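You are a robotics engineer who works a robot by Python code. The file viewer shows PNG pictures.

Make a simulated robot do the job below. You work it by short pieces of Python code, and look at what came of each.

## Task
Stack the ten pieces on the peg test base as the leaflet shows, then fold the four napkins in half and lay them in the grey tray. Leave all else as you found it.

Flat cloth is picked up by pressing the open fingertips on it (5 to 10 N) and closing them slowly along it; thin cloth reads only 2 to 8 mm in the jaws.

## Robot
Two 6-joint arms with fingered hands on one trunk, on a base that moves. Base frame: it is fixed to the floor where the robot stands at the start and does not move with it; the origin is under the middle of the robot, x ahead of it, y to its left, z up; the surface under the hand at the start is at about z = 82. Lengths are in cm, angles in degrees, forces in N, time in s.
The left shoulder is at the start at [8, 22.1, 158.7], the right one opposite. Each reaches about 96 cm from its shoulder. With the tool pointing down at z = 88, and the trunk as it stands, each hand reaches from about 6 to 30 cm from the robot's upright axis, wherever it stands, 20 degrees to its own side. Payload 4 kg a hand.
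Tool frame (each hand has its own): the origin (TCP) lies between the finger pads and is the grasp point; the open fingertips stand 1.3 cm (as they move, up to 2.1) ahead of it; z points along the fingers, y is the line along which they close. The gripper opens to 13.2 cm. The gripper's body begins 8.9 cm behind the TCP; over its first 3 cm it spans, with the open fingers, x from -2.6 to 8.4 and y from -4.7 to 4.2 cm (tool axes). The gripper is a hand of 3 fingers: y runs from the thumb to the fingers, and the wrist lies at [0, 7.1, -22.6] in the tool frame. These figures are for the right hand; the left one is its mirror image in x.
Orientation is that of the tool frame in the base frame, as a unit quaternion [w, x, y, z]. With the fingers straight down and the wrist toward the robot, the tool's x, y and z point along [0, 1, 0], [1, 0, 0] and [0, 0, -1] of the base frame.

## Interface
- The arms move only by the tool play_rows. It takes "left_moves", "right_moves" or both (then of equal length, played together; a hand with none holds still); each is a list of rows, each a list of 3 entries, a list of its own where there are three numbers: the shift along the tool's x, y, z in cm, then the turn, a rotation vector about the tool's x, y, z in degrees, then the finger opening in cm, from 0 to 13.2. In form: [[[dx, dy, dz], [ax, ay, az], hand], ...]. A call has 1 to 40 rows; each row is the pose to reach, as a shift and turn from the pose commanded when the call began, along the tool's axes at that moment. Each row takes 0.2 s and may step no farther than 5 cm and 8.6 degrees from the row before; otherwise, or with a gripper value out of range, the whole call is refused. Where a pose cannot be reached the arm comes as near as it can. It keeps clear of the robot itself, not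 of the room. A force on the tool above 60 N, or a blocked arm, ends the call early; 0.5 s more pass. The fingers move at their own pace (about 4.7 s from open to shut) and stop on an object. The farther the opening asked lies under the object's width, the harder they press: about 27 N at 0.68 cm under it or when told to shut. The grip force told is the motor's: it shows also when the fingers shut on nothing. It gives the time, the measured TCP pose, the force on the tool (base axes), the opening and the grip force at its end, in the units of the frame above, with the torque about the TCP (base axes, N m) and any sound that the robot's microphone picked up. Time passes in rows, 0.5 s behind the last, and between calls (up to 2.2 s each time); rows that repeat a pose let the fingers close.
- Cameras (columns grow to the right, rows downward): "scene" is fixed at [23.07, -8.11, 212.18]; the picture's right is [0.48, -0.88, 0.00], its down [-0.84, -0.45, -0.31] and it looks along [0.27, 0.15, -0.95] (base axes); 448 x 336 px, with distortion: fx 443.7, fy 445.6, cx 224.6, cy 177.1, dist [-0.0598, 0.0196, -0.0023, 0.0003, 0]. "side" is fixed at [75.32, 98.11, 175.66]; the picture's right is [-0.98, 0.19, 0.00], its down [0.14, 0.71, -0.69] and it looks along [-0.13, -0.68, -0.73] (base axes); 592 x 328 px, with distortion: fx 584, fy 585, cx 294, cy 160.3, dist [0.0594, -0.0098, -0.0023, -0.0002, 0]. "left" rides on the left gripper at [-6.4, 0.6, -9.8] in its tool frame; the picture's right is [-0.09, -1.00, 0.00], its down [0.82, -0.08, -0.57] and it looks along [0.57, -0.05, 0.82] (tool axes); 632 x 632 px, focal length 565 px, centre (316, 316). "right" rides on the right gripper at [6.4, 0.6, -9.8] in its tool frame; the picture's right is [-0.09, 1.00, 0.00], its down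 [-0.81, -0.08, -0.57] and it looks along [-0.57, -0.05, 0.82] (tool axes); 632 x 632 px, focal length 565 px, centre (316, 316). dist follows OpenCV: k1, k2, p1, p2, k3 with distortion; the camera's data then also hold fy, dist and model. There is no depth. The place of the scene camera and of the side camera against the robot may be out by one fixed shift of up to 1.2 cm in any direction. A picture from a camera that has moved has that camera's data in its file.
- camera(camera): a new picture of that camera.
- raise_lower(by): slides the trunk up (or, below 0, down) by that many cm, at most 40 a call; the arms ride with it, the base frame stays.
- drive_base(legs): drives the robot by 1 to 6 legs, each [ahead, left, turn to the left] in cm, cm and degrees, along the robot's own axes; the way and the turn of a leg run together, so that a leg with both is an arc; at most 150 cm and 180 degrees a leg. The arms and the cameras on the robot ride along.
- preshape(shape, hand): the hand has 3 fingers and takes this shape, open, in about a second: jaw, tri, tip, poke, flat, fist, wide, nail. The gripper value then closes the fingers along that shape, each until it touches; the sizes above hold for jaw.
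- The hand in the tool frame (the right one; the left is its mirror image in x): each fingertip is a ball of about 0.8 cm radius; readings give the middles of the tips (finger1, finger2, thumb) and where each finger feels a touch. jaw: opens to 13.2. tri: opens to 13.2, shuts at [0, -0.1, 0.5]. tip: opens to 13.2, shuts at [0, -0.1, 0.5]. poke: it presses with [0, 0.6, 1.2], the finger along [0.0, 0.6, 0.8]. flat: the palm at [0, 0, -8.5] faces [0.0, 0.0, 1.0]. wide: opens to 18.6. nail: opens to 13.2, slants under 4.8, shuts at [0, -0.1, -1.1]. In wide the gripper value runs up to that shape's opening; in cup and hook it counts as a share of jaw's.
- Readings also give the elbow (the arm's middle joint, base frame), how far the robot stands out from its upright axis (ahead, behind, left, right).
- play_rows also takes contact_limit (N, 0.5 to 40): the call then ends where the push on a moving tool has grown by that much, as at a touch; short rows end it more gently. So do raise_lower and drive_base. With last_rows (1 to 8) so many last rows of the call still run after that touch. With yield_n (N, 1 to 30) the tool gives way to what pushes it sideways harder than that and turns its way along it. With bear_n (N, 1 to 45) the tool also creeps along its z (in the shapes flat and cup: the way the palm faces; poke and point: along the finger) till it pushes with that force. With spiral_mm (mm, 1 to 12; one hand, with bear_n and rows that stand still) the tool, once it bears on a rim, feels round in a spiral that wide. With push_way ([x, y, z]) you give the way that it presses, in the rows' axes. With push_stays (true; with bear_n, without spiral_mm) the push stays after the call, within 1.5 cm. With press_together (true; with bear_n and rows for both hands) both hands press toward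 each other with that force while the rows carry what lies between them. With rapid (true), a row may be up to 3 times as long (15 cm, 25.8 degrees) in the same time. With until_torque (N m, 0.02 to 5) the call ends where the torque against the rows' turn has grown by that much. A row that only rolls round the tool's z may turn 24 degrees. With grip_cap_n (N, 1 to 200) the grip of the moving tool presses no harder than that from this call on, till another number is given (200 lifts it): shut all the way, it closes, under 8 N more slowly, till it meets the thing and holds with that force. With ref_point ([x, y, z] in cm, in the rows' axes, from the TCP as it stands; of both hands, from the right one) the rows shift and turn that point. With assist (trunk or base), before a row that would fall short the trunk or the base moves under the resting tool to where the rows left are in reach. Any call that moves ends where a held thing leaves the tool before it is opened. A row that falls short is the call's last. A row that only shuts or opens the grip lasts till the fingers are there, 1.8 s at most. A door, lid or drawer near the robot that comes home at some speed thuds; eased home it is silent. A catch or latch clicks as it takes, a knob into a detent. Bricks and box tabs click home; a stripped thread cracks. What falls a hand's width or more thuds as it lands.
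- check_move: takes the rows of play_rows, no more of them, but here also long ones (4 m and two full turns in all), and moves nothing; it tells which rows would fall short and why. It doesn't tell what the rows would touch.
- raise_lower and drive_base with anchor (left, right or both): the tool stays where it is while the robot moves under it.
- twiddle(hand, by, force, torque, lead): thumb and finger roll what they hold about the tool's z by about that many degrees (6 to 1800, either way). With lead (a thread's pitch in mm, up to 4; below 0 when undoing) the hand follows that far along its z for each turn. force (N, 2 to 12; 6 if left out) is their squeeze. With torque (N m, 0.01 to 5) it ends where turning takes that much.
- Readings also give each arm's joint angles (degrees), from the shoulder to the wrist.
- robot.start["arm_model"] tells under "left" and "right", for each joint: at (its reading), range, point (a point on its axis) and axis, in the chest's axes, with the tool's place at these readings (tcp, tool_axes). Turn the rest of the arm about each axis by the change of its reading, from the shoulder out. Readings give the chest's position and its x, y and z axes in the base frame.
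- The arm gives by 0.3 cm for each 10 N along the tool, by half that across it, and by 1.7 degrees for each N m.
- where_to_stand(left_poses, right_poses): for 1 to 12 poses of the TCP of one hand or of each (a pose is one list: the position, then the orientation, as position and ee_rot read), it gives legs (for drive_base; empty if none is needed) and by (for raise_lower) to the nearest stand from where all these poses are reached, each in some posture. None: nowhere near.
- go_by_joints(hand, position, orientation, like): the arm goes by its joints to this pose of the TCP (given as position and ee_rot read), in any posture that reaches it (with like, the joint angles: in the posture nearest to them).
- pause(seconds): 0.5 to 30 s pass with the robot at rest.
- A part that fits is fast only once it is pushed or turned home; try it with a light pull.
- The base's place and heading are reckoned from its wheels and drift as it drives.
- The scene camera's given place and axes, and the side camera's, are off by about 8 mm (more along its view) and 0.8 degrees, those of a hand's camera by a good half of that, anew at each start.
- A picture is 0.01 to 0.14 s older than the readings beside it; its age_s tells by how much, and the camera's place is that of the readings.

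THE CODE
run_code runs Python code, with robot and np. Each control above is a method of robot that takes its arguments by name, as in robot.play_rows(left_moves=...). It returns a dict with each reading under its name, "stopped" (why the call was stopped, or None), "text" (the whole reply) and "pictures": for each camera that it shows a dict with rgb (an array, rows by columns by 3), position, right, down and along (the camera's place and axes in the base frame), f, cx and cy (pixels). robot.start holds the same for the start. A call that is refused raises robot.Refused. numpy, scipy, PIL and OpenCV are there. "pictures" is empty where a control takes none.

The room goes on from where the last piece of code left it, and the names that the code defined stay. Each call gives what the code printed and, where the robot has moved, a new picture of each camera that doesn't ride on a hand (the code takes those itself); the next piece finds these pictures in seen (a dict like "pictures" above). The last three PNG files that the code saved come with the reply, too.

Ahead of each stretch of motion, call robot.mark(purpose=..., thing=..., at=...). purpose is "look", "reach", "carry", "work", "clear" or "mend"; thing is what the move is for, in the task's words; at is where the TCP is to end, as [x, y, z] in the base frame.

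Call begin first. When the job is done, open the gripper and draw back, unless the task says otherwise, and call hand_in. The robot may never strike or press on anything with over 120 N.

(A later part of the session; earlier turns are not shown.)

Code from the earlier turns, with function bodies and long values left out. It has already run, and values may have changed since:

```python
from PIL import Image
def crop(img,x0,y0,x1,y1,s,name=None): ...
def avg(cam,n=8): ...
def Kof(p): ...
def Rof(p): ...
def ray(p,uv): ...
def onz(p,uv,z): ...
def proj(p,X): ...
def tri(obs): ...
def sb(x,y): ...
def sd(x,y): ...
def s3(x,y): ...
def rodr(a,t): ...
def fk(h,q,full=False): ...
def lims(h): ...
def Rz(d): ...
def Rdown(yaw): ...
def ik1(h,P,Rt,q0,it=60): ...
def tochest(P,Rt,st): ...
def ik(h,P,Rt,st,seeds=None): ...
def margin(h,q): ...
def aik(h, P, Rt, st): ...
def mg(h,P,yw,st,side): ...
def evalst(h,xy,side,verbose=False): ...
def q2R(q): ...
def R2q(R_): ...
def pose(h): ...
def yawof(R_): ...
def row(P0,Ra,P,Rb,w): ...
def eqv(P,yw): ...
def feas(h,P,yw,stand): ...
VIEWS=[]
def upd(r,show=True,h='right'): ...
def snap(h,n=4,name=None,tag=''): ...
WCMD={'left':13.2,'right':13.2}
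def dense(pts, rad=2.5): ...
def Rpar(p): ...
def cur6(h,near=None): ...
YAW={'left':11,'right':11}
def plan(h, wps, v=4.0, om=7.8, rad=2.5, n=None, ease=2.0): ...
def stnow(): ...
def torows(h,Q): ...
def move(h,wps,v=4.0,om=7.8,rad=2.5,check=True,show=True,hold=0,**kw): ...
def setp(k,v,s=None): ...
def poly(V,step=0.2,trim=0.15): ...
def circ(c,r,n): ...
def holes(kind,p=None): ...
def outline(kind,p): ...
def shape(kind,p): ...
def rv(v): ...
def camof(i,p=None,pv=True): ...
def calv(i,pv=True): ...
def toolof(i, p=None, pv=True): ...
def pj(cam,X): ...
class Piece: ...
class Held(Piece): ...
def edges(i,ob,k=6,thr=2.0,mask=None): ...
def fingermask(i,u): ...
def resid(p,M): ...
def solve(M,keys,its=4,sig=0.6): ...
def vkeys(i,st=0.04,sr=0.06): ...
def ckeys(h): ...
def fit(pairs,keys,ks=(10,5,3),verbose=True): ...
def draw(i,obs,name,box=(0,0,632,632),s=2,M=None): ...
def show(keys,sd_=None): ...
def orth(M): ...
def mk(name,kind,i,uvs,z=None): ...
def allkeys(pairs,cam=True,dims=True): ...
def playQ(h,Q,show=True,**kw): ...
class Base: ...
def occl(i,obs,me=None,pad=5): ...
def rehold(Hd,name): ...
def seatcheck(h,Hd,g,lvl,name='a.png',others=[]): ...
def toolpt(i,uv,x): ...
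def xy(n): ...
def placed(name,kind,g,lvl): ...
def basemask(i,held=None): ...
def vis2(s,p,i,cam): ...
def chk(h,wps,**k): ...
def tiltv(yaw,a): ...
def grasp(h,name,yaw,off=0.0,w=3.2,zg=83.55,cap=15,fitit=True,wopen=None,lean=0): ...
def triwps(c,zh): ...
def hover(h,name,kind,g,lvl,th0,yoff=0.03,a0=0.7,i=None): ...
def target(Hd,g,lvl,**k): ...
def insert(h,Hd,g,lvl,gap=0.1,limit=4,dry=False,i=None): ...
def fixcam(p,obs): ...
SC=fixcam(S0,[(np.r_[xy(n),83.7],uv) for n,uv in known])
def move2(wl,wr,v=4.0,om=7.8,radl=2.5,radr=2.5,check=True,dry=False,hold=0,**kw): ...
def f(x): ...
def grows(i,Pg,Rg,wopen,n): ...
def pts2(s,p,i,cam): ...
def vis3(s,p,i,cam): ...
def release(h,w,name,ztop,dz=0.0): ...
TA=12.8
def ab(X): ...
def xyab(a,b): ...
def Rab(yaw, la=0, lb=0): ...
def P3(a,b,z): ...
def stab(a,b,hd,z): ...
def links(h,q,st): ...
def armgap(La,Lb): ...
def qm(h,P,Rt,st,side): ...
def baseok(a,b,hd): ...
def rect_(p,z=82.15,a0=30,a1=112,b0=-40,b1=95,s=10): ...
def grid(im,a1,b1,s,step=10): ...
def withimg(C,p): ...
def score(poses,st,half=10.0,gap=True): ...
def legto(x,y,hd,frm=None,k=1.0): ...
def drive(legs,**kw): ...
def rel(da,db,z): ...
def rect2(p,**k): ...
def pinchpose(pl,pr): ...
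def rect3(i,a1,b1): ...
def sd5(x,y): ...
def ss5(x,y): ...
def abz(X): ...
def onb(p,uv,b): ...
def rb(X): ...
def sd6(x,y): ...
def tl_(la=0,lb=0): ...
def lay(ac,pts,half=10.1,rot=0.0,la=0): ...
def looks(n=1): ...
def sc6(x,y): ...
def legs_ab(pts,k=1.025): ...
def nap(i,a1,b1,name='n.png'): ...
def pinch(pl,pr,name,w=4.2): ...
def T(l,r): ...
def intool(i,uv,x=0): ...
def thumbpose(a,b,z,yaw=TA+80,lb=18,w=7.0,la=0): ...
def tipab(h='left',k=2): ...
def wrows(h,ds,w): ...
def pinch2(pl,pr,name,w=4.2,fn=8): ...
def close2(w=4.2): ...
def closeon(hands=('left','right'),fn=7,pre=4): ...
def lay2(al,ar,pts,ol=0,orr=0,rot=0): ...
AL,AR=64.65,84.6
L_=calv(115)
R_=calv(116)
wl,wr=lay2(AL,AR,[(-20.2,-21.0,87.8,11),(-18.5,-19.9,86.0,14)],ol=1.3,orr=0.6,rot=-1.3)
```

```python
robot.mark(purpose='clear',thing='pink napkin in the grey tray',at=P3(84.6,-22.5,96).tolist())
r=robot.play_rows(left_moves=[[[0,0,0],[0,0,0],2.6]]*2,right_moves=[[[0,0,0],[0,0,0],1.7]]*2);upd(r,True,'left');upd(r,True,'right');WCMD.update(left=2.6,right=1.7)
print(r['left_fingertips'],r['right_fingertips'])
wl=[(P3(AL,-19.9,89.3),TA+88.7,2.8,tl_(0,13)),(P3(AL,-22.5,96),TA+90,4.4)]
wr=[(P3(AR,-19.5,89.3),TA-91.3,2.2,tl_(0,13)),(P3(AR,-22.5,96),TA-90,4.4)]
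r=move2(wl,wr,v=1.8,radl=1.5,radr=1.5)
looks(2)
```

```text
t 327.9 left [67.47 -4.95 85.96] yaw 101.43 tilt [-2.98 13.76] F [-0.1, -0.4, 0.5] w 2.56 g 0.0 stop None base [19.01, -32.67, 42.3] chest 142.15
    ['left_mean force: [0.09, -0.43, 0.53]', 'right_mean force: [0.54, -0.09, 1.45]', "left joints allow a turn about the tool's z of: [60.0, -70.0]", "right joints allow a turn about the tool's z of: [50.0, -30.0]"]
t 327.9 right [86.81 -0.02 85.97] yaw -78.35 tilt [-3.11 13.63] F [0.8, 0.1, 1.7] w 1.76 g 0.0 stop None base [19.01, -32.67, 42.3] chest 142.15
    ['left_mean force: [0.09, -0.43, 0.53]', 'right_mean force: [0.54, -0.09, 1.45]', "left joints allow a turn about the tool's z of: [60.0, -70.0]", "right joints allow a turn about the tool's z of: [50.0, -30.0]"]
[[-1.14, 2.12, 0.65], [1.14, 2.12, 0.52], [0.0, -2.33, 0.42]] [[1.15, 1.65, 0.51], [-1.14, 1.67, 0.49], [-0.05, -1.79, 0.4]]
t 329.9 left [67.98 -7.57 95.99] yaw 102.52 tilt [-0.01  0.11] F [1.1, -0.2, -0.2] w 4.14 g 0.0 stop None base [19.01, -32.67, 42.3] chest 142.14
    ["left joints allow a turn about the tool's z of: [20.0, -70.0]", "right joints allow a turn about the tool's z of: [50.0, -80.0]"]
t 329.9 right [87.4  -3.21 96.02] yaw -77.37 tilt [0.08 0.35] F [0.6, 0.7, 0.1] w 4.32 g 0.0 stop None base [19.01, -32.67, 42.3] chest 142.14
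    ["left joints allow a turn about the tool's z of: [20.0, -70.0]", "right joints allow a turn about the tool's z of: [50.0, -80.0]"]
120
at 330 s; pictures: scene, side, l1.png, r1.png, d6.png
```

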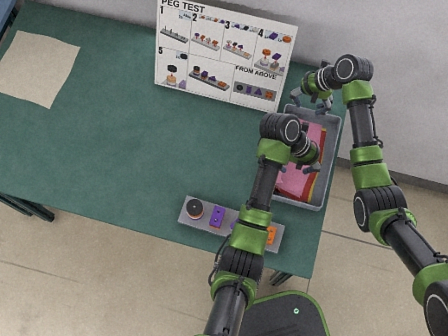

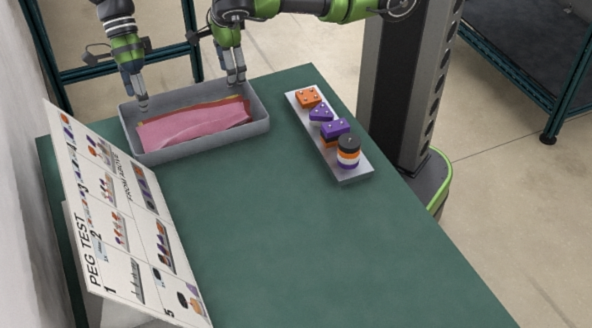

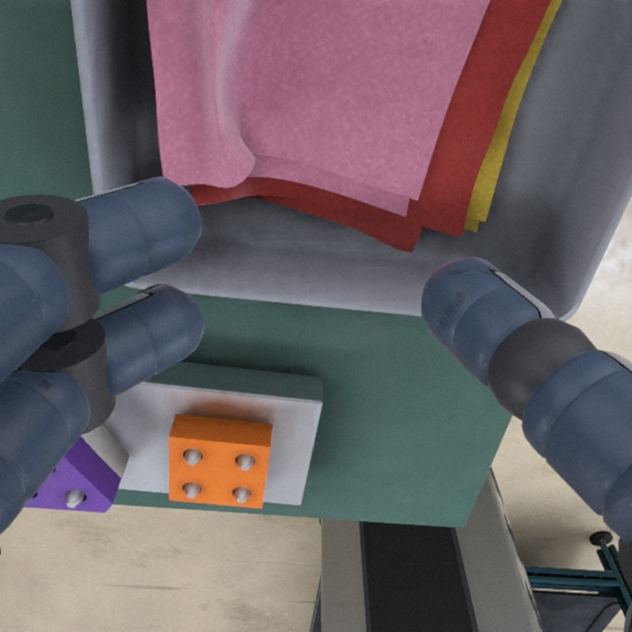

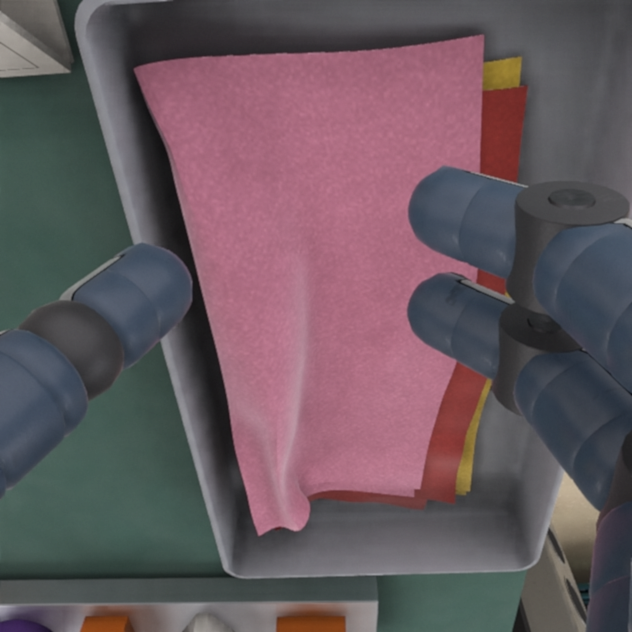

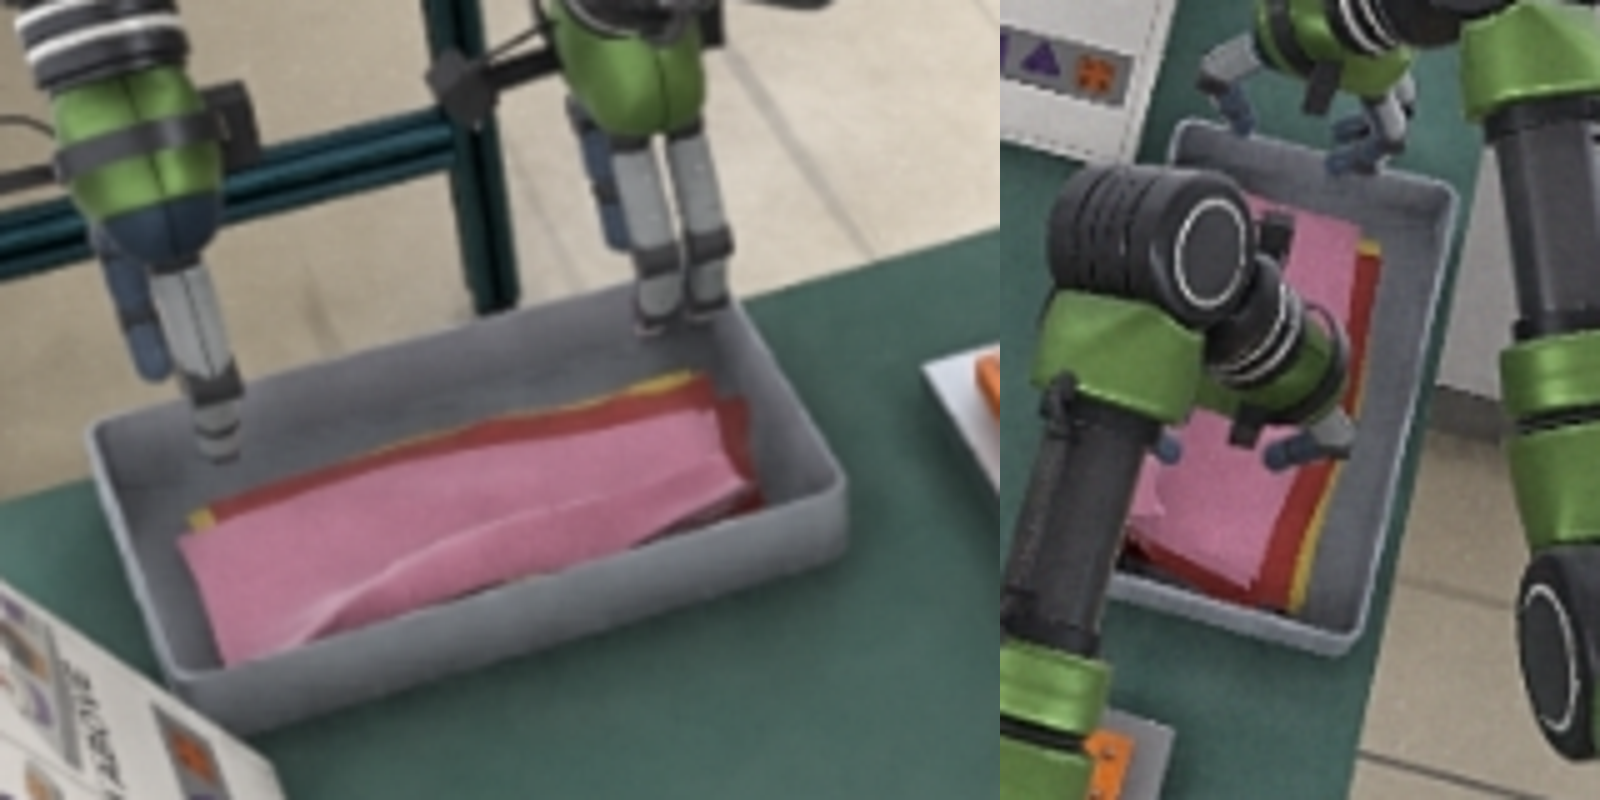

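```python
L_=calv(119);R_=calv(120)
print('pink loop',T((253,170),(308,515)),T((165,185),(258,535)),'corners',T((420,201),(420,490)),T((406,216),(415,498)))
print(baseok(19,59.7,29),score([(83.8,70.6,83.0,0,0),(83.8,70.6,102,0,0)],stab(20.3,57.5,29,142.15)))
robot.mark(purpose='reach',thing='beige napkin',at=P3(93.5,70.5,83.4).tolist())
r=drive(legs_ab([(7.5,-17,29.3),(10,24,29.2),(20.0,58,29)]))
print(abz(pose('left')[0]),abz(pose('right')[0]))
snap('left',n=3,name='l1.png');snap('right',n=3,name='r1.png');i=len(VIEWS)-1;print(i);nap(i,101,90)
```

```text
pink loop (array([ 63. , -20.4,  85.6]), array([0.1, 0.1])) (array([ 62.5, -17.5,  86.4]), array([0.06, 0.06])) corners (array([ 61.2, -27. ,  83.1]), array([0.09, 0.09])) (array([ 60.5, -26.7,  83. ]), array([0.01, 0.01]))
True (np.float64(7.81716527027217), np.float64(5.226248384752926))
t 336.5 left [56.6  86.37 96.01] yaw 101.48 tilt [-0.02  0.23] F [0.8, -0.9, -0.5] w 4.14 g 0.0 stop None base [7.5, 62.02, 41.3] chest 142.15
t 336.5 right [76.11 90.45 96.03] yaw -78.41 tilt [0.09 0.24] F [0.7, -0.2, 0.0] w 4.32 g 0.0 stop None base [7.5, 62.02, 41.3] chest 142.15
stand ab [21.05 58.82] 28.499999999999996
[74.3 71.7 96. ] [94.3 71.3 96. ]
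122
at 337 s; pictures: scene, side, l1.png, r1.png, n.png
```

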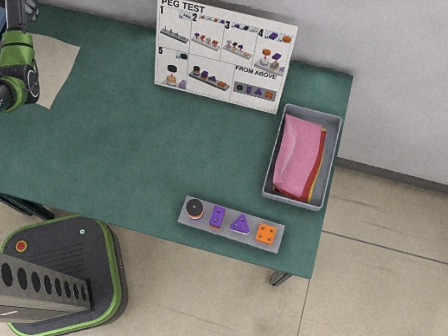

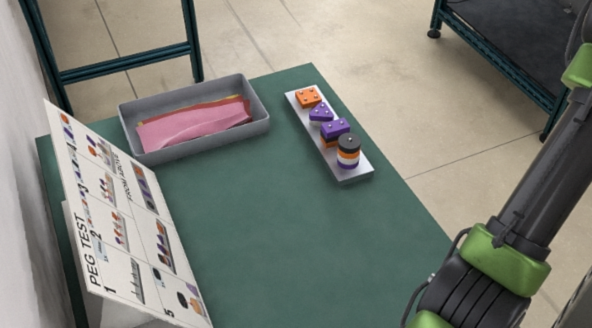

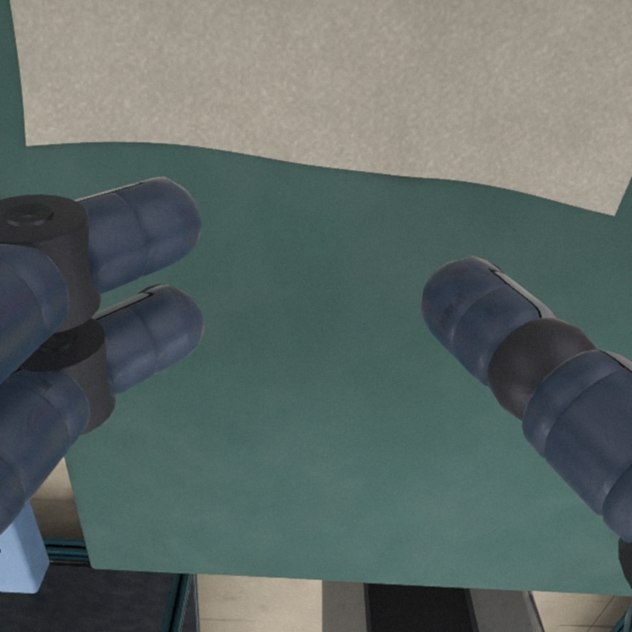

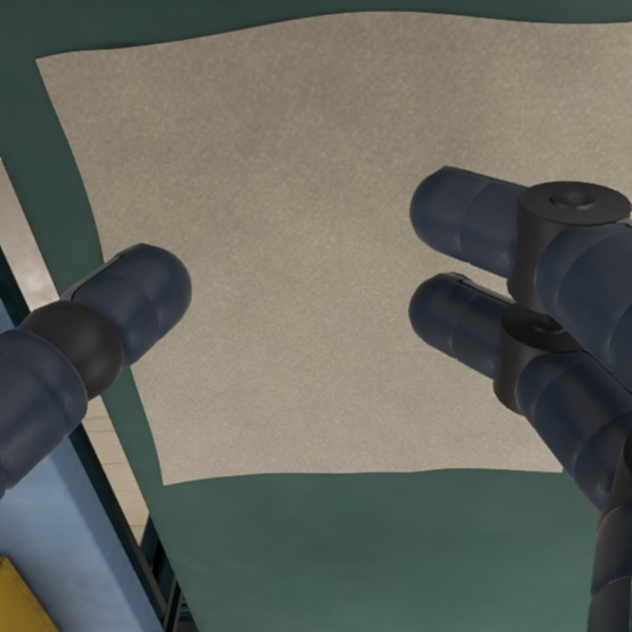

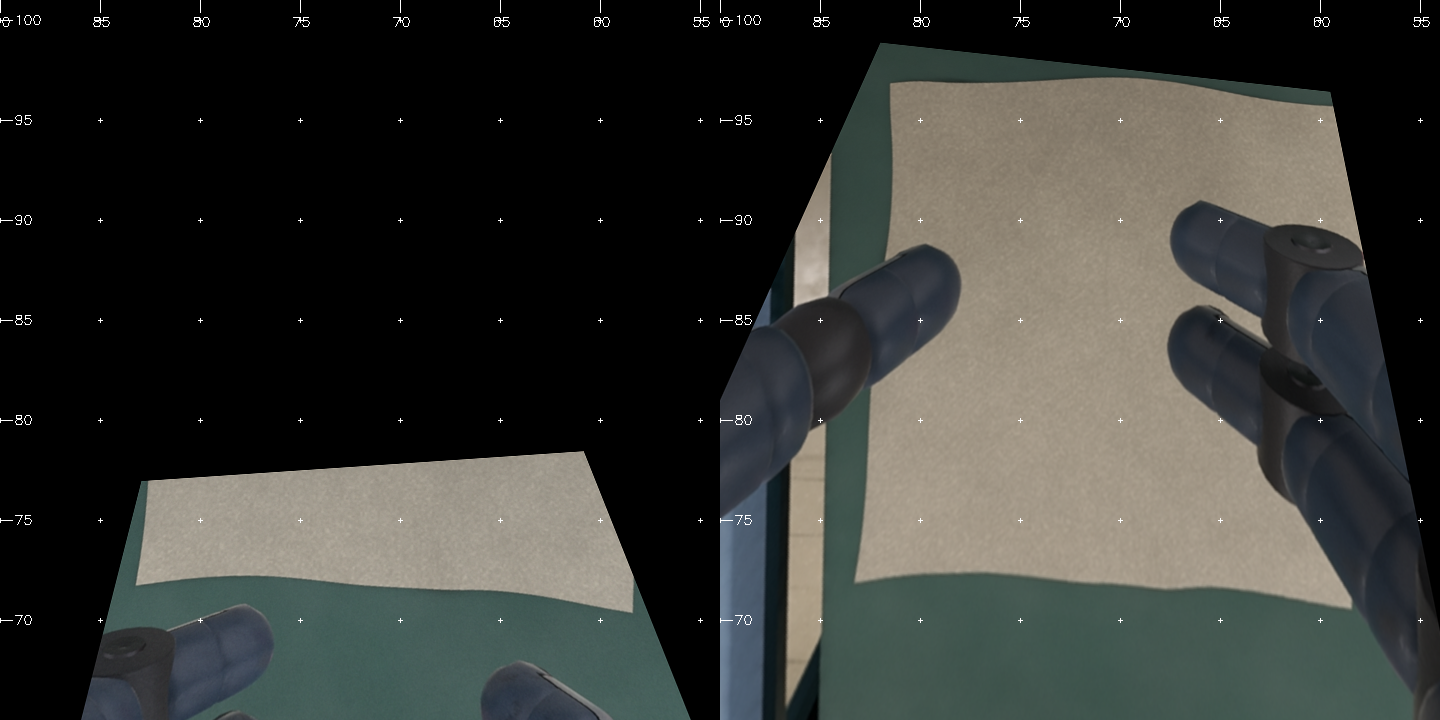

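```python
pl,pr=(74.5,70.63),(94.4,69.28);w=4.7
yl,yr=pinchpose(pl,pr)
print(move2([(P3(*pl,87),yl,w),(P3(*pl,82.8),yl,w)],[(P3(*pr,87),yr,w),(P3(*pr,82.8),yr,w)],v=2.2,dry=True)[1].split('\n')[0])
r=move2([(P3(*pl,87),yl,w),(P3(*pl,83.8),yl,w)],[(P3(*pr,87),yr,w),(P3(*pr,83.8),yr,w)],v=2.2,radl=2.5,radr=2.5)
robot.mark(purpose='work',thing='beige napkin: pinch on the fold line',at=P3(*pr,83.3).tolist())
rows=[[[0,0,0],[0,0,0],w]]*5+[[[0,0,0],[0,0,0],0]]*7
r=robot.play_rows(left_moves=rows,right_moves=rows,bear_n=6.5,grip_cap_n=22);upd(r,True,'left');upd(r,True,'right')
print(r['left_fingertips'],r['right_fingertips'])
snap('left',n=2,name='l1.png');snap('right',n=2,name='r1.png');print(len(VIEWS)-1)
```

```text
every row is in reach
t 338.6 left [57.07 85.4  83.8 ] yaw 98.95 tilt [0.11 0.12] F [0.5, -0.5, -0.2] w 4.46 g 0.1 stop None base [7.5, 62.01, 41.3] chest 142.15
    ["left joints allow a turn about the tool's z of: [40.0, -70.0]", "right joints allow a turn about the tool's z of: [50.0, -30.0]"]
t 338.6 right [76.74 88.47 83.8 ] yaw -80.94 tilt [-0.2  -0.36] F [0.5, 0.3, 0.3] w 4.61 g 0.0 stop None base [7.5, 62.01, 41.3] chest 142.15
    ["left joints allow a turn about the tool's z of: [40.0, -70.0]", "right joints allow a turn about the tool's z of: [50.0, -30.0]"]
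t 344.3 left [57.09 85.4  83.28] yaw 98.95 tilt [0.21 0.25] F [1.0, 1.0, 7.4] w 0.86 g 22.0 stop None base [7.5, 62.01, 41.3] chest 142.15
    ['left_mean force: [0.42, 0.3, 5.68]', 'right_mean force: [-0.53, -1.51, 6.11]', "left joints allow a turn about the tool's z of: [40.0, -70.0]", "right joints allow a turn about the tool's z of: [50.0, -30.0]"]
t 344.3 right [76.65 88.45 83.42] yaw -81.05 tilt [ 0.13 -0.22] F [-0.3, -2.2, 6.3] w 0.94 g 22.5 stop None base [7.5, 62.01, 41.3] chest 142.15
    ['left_mean force: [0.42, 0.3, 5.68]', 'right_mean force: [-0.53, -1.51, 6.11]', "left joints allow a turn about the tool's z of: [40.0, -70.0]", "right joints allow a turn about the tool's z of: [50.0, -30.0]"]
[[-1.18, 1.84, 0.31], [1.15, 1.62, 0.26], [0.03, 0.46, -0.07]] [[1.29, 1.71, 0.31], [-1.16, 1.6, 0.42], [0.0, 0.41, -0.12]]
124
at 344 s; pictures: scene, side, l1.png, r1.png
```

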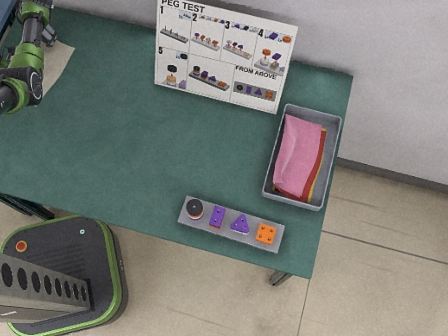

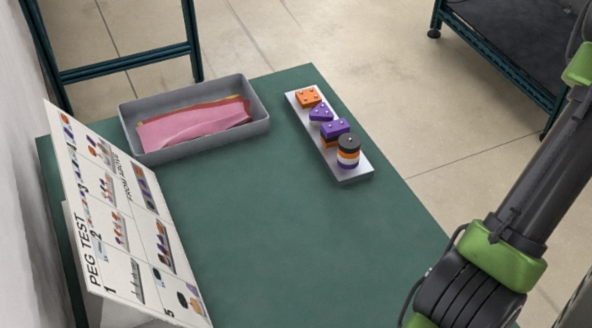

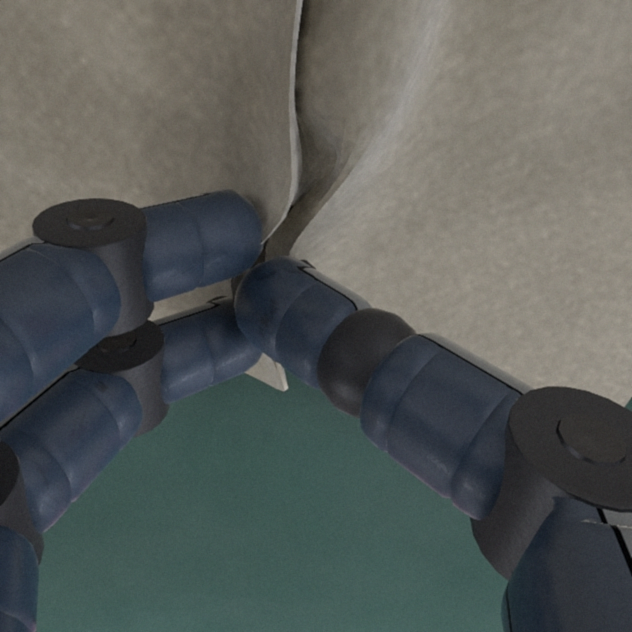

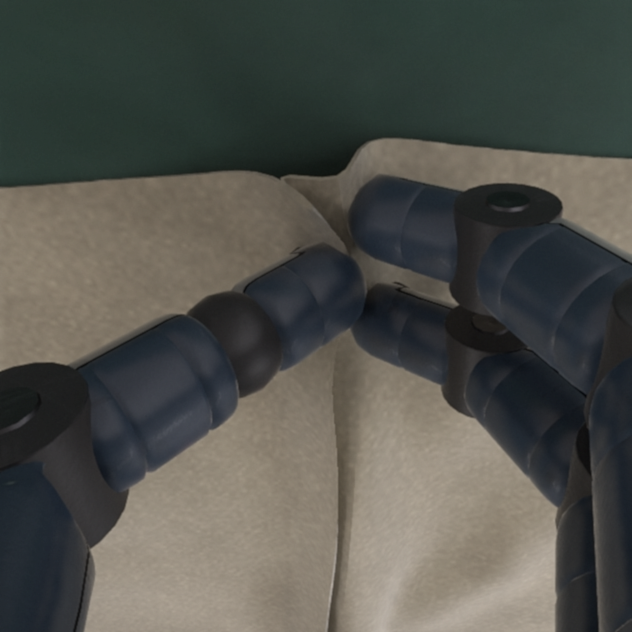

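```python
WCMD.update(left=0,right=0)
pl=abz(pose('left')[0]);pr=abz(pose('right')[0]);print(pl,pr)
robot.mark(purpose='work',thing='beige napkin: lift by its midline so that it folds in half',at=P3(94.2,71.0,102.5).tolist())
r=move2([(P3(pl[0],pl[1],89),YAW['left'],0),(P3(74.4,70.2,95),99,0),(P3(74.1,68.9,102.5),TA+90,0)],[(P3(pr[0],pr[1],89),YAW['right'],0),(P3(94.35,69.7,95),-81,0),(P3(94.25,71.05,102.5),TA-90,0)],v=1.3,grip_cap_n=18)
print(r['left_fingertips'],r['right_fingertips'])
snap('left',n=2,name='l1.png');snap('right',n=2,name='r1.png');print(len(VIEWS)-1)
```

```text
[74.6 70.6 83.3] [94.3 69.3 83.4]
t 348.1 left [ 57.01  83.67 102.21] yaw 102.74 tilt [-0.1  -0.13] F [4.2, 1.4, -1.1] w 0.65 g 18.0 stop None base [7.5, 62.01, 41.3] chest 142.15
    ["left joints allow a turn about the tool's z of: [10.0, -60.0]", "right joints allow a turn about the tool's z of: [50.0, -40.0]"]
t 348.1 right [ 76.14  90.15 102.29] yaw -77.26 tilt [-0.25  0.2 ] F [-3.5, -0.9, 0.5] w 0.58 g 18.0 stop None base [7.5, 62.01, 41.3] chest 142.15
    ["left joints allow a turn about the tool's z of: [10.0, -60.0]", "right joints allow a turn about the tool's z of: [50.0, -40.0]"]
[[-1.2, 1.69, 0.37], [1.21, 1.6, 0.42], [0.03, 0.46, -0.07]] [[1.31, 1.73, 0.5], [-1.22, 1.63, 0.41], [0.0, 0.44, 0.01]]
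126
at 349 s; pictures: scene, side, l1.png, r1.png
```

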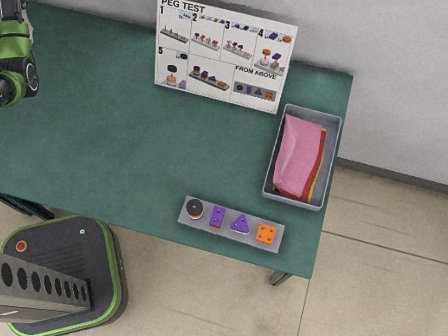

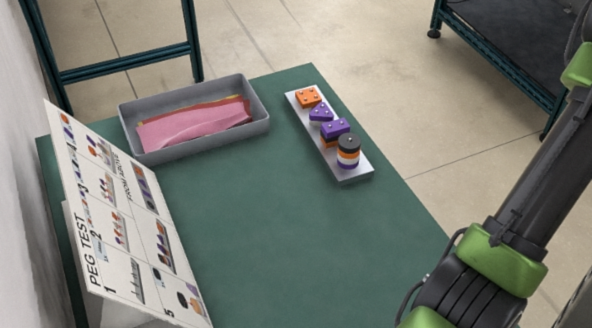

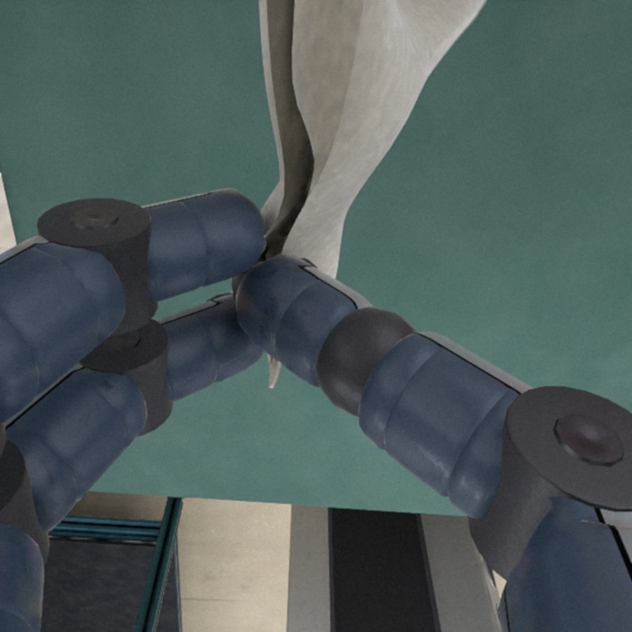

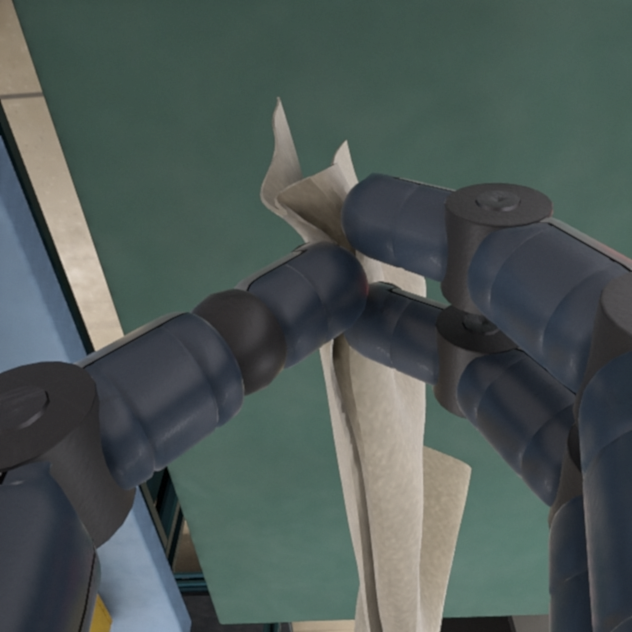

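```python
robot.mark(purpose='carry',thing='beige napkin to the grey tray',at=P3(84.3,-22,86.5).tolist())
legs=legs_ab([(8.6,26,28.6),(7.9,-24,28.8),(11.0,-36.3,29)]);print(legs)
r=drive(legs)
print(abz(pose('left')[0]),abz(pose('right')[0]))
looks(2);i=len(VIEWS)-1
ims=[grid(rect_(calv(j),z=87.05,a0=55,a1=95,b0=-37,b1=-9,s=16),95,-9,16,5) for j in (111,i-1,112,i)]
Image.fromarray(np.hstack(ims)).save('cmp.png');Image.fromarray(np.hstack([VIEWS[i-1]['rgb'],VIEWS[i]['rgb']])).save('lr.png')
```

```text
[[-27.28, -23.44, 0.1], [-25.24, -44.61, 0.2], [-3.31, -12.57, 0.2]]
t 350.9 left [ 56.    76.45 102.1 ] yaw 102.63 tilt [-0.05 -0.58] F [0.2, 0.3, 0.1] w 0.36 g 18.1 stop stopped in leg 1: the held thing left the tool; the commanded pose is now the measured one base [6.45, 54.52, 41.0] chest 142.13
    ['stopped in leg 1: the held thing left the tool; the commanded pose is now the measured one']
t 350.9 right [ 75.34  82.87 102.12] yaw -77.48 tilt [-0.08 -0.35] F [0.2, 0.1, 0.9] w 0.0 g 18.4 stop stopped in leg 1: the held thing left the tool; the commanded pose is now the measured one base [6.45, 54.52, 41.0] chest 142.13
    ['stopped in leg 1: the held thing left the tool; the commanded pose is now the measured one']
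stand ab [18.37 51.74] 28.2
[ 71.5  62.1 102.1] [ 91.8  64.1 102.1]
128
at 353 s; pictures: scene, side, d6.png, cmp.png, lr.png
```

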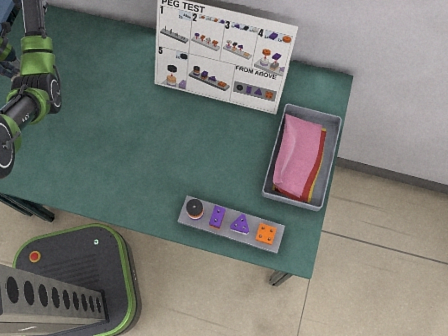

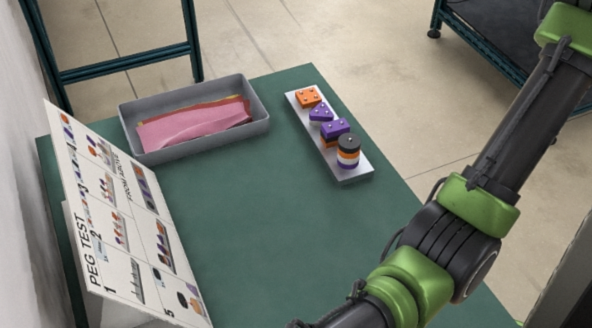

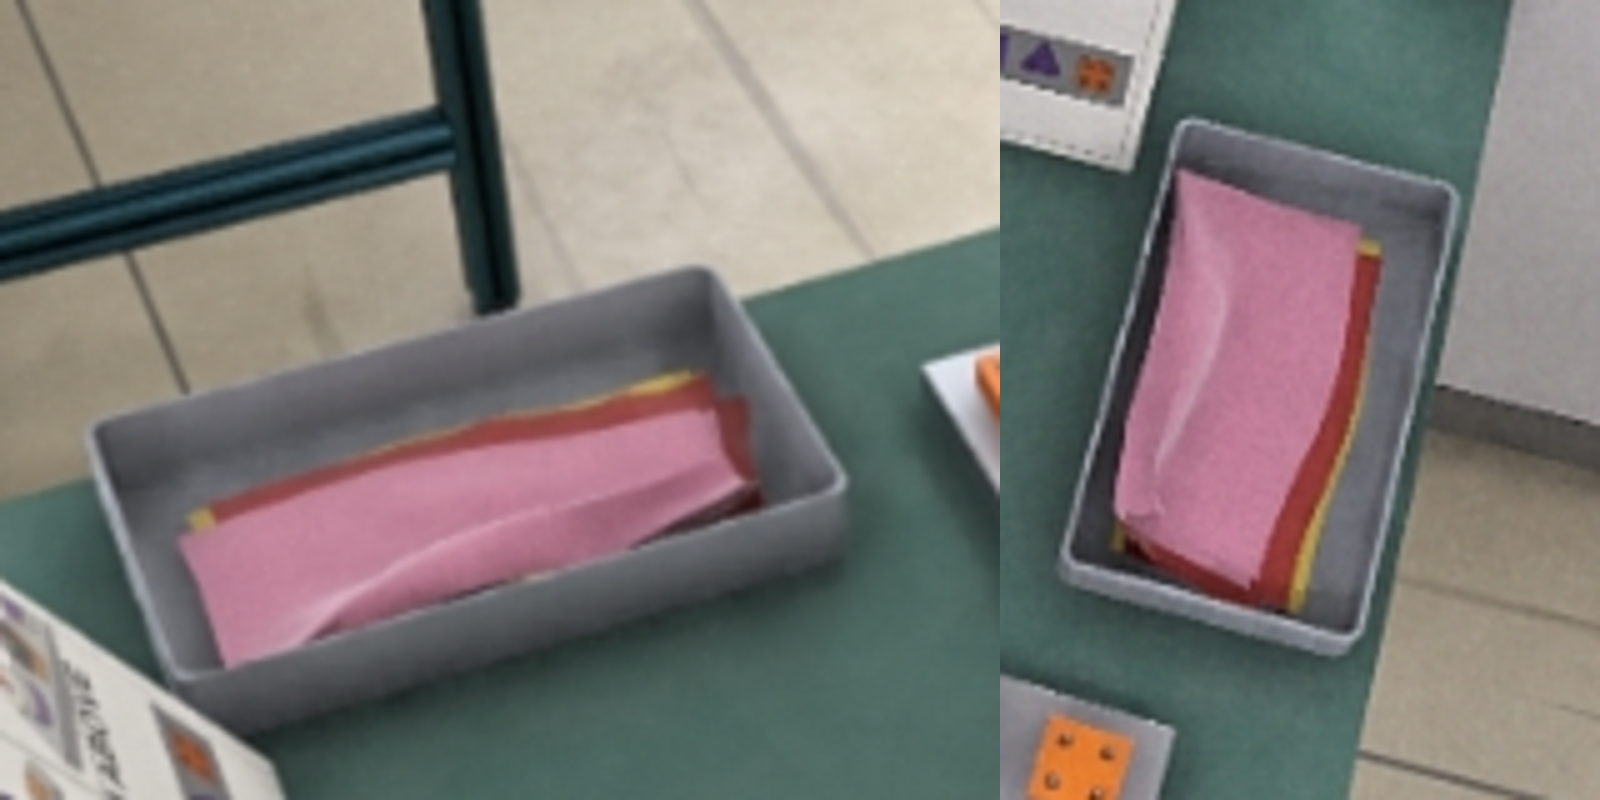

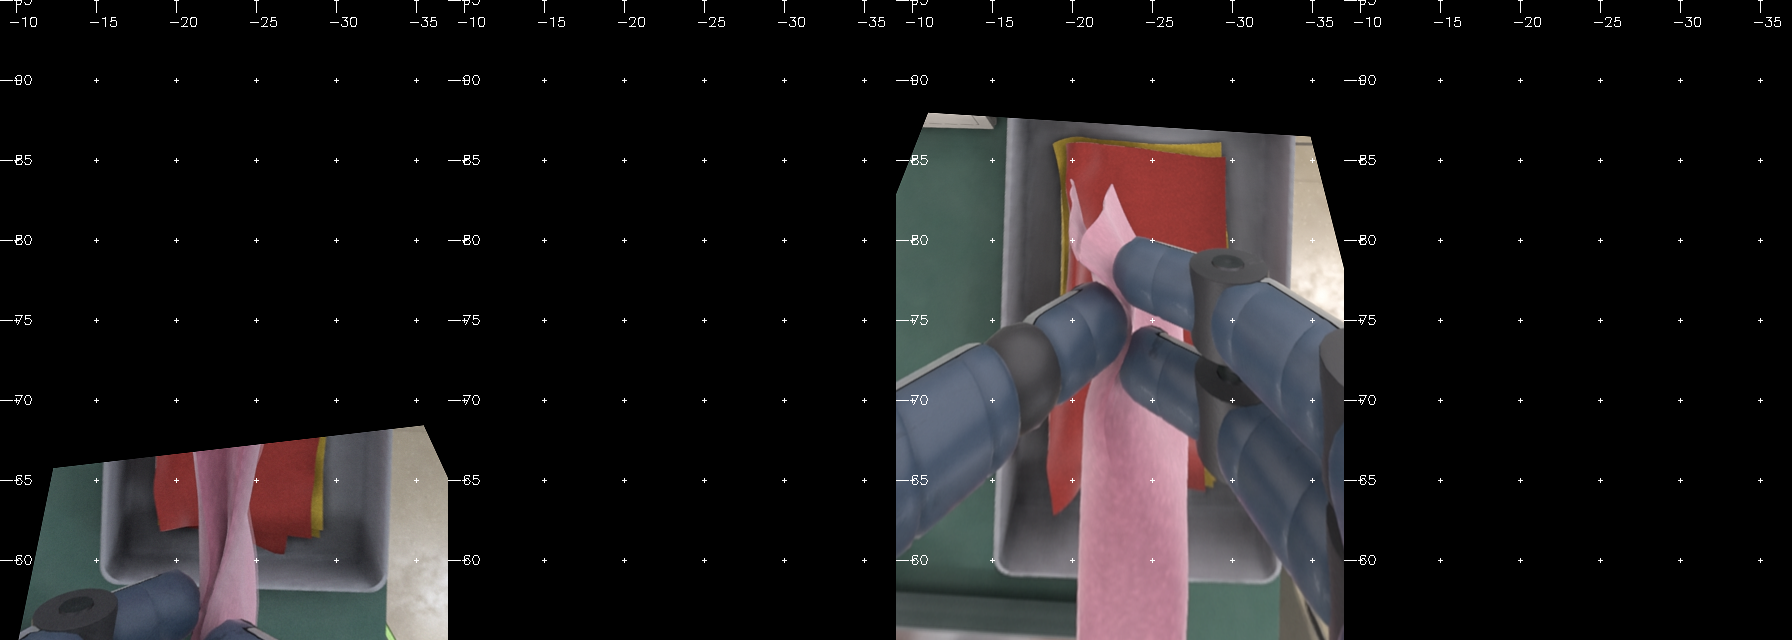

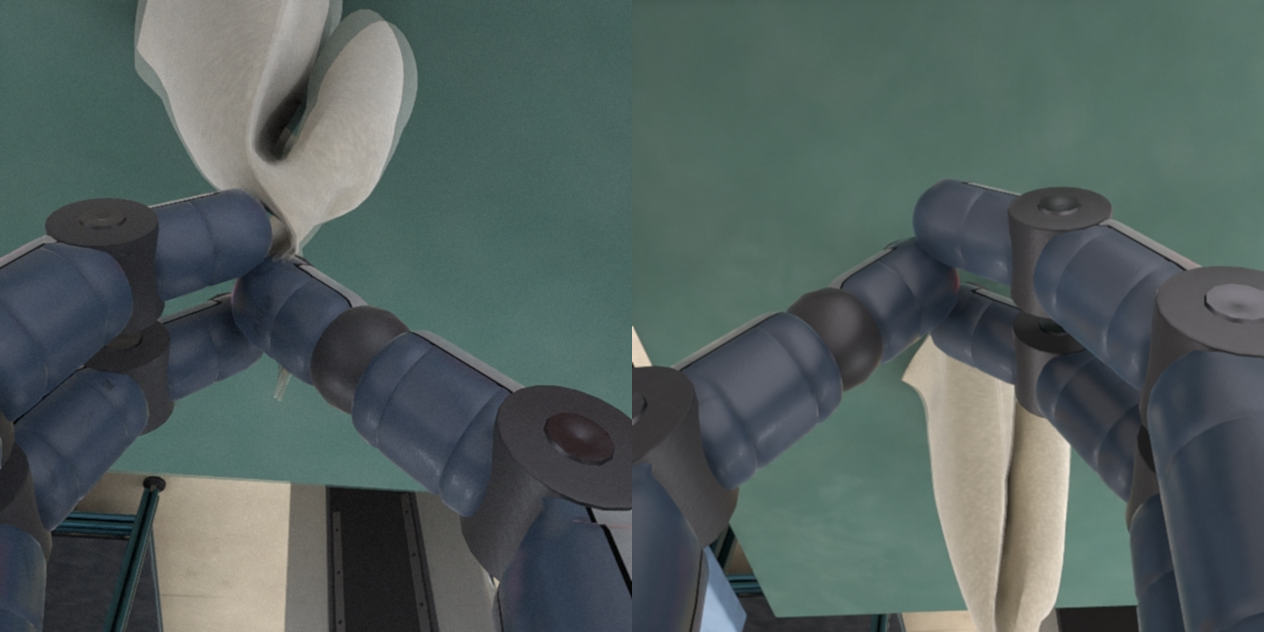

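```python
r=robot.pause(seconds=2);upd(r,True,'left');upd(r,True,'right');print(r['left_fingertips'])
snap('left',n=3,name='l1.png');snap('right',n=3,name='r1.png');print(len(VIEWS)-1)
S=withimg(SC,avg('scene',12));crop(S['rgb'],0,0,130,150,7,'s.png')
```

```text
t 354.7 left [ 56.    75.44 102.28] yaw 102.52 tilt [-0.1  -0.13] F [0.4, -0.2, -0.7] w 0.36 g 18.4 stop None base [6.45, 54.43, 41.4] chest 142.15
    ['left_mean force: [0.6, -0.3, -0.6]', 'right_mean force: [0.42, -0.07, 0.77]']
t 354.7 right [ 75.39  81.87 102.34] yaw -77.60 tilt [-0.02  0.23] F [0.5, 0.1, 0.4] w 0.0 g 2.9 stop None base [6.45, 54.43, 41.4] chest 142.15
    ['left_mean force: [0.6, -0.3, -0.6]', 'right_mean force: [0.42, -0.07, 0.77]']
[[-1.2, 1.65, 0.43], [1.21, 1.6, 0.42], [0.03, 0.61, -0.06]]
130
at 355 s; pictures: scene, side, l1.png, r1.png, s.png
```

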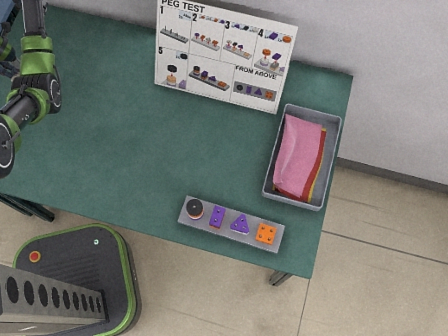

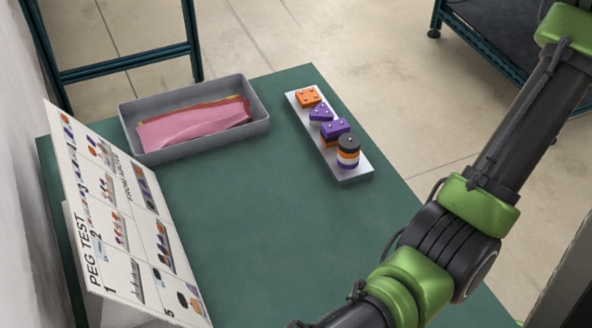

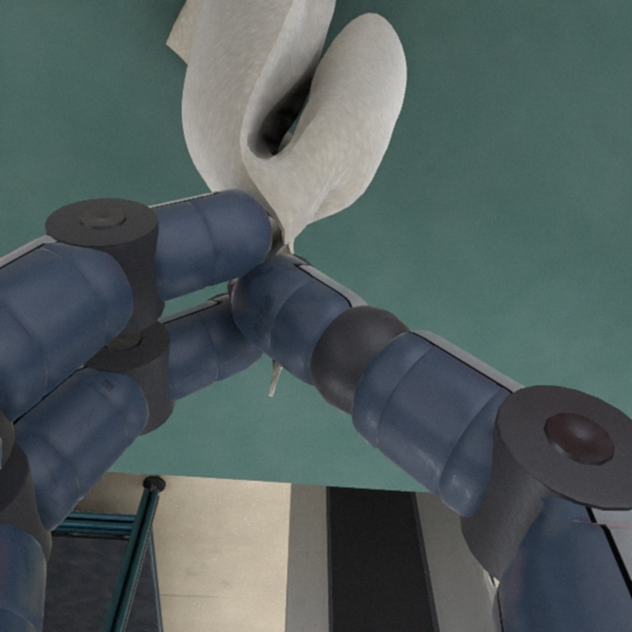

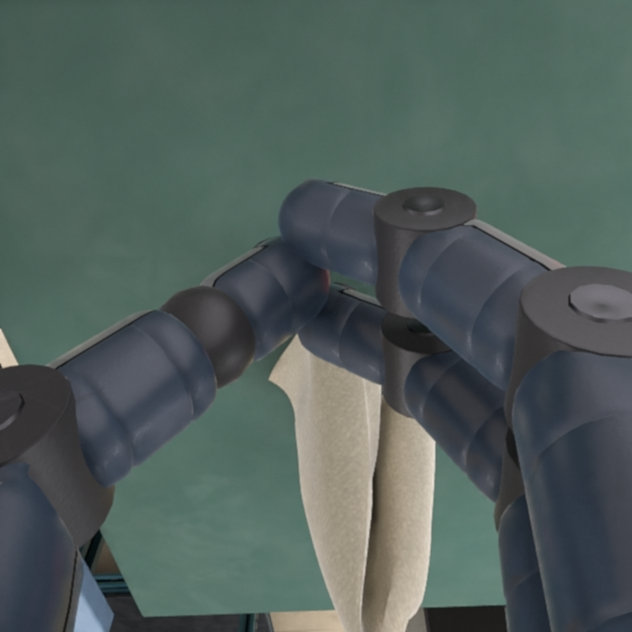

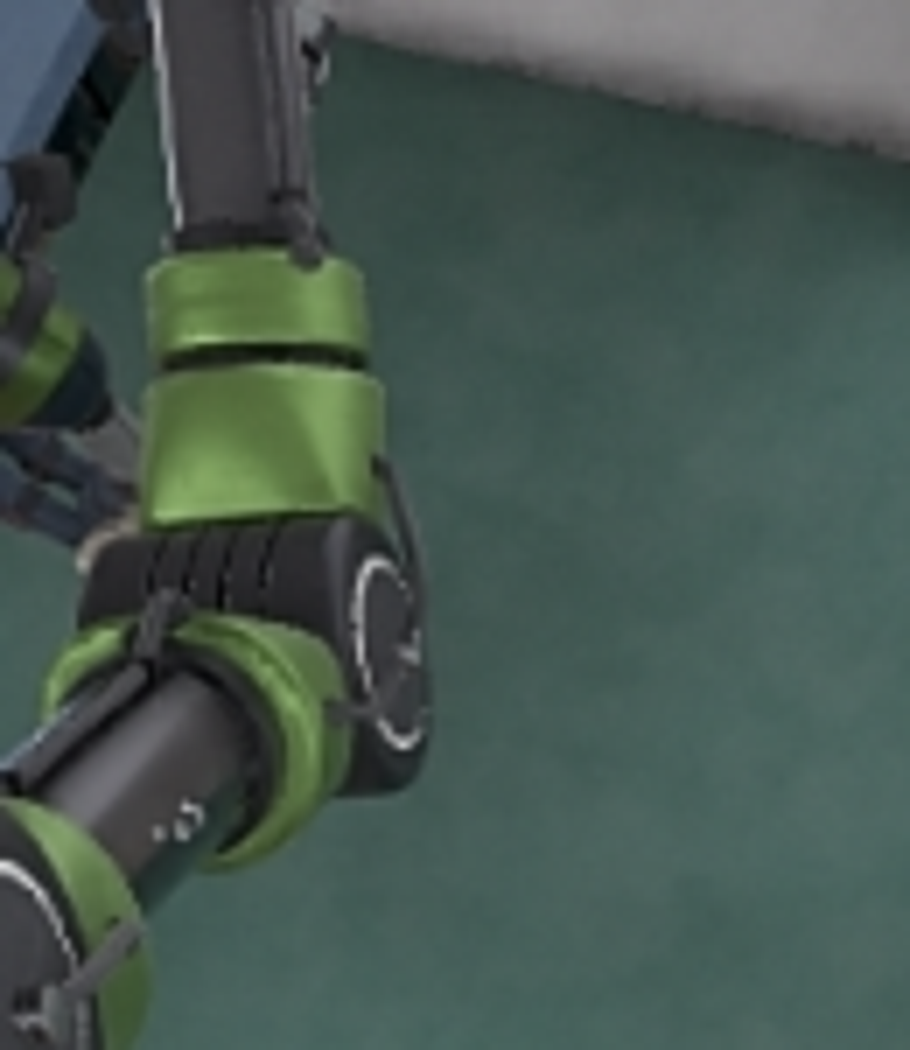

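```python
robot.mark(purpose='mend',thing='beige napkin: find its far edge again',at=P3(91.5,63,102.3).tolist())
r=robot.play_rows(right_moves=[[[0,0,0],[0,0,0],7.0]]*2);upd(r,True,'right');WCMD['right']=7.0
snap('left',n=3,name='l1.png');snap('right',n=4,name='r1.png');i=len(VIEWS)-1;print(i)
L_=calv(i-1);R_=calv(i);print(abz(pose('left')[0]),abz(pose('right')[0]))
print(T((166,43),(270,380)))
crop(VIEWS[i]['rgb'],220,250,500,632,3,'c.png')
```

```text
t 356.1 right [ 75.39  81.87 102.34] yaw -77.60 tilt [-0.02  0.23] F [0.6, 0.0, 0.8] w 6.98 g 0.0 stop None base [6.45, 54.43, 41.4] chest 142.15
    ['left_mean force: [0.62, -0.28, -0.62]', 'right_mean force: [0.45, -0.04, 0.75]', "right joints allow a turn about the tool's z of: [50.0, -40.0]"]
132
[ 71.3  61.2 102.3] [ 91.7  63.1 102.3]
(array([71.7, 68.1, 82.1]), array([0.01, 0.01]))
at 356 s; pictures: scene, side, l1.png, r1.png, c.png
```

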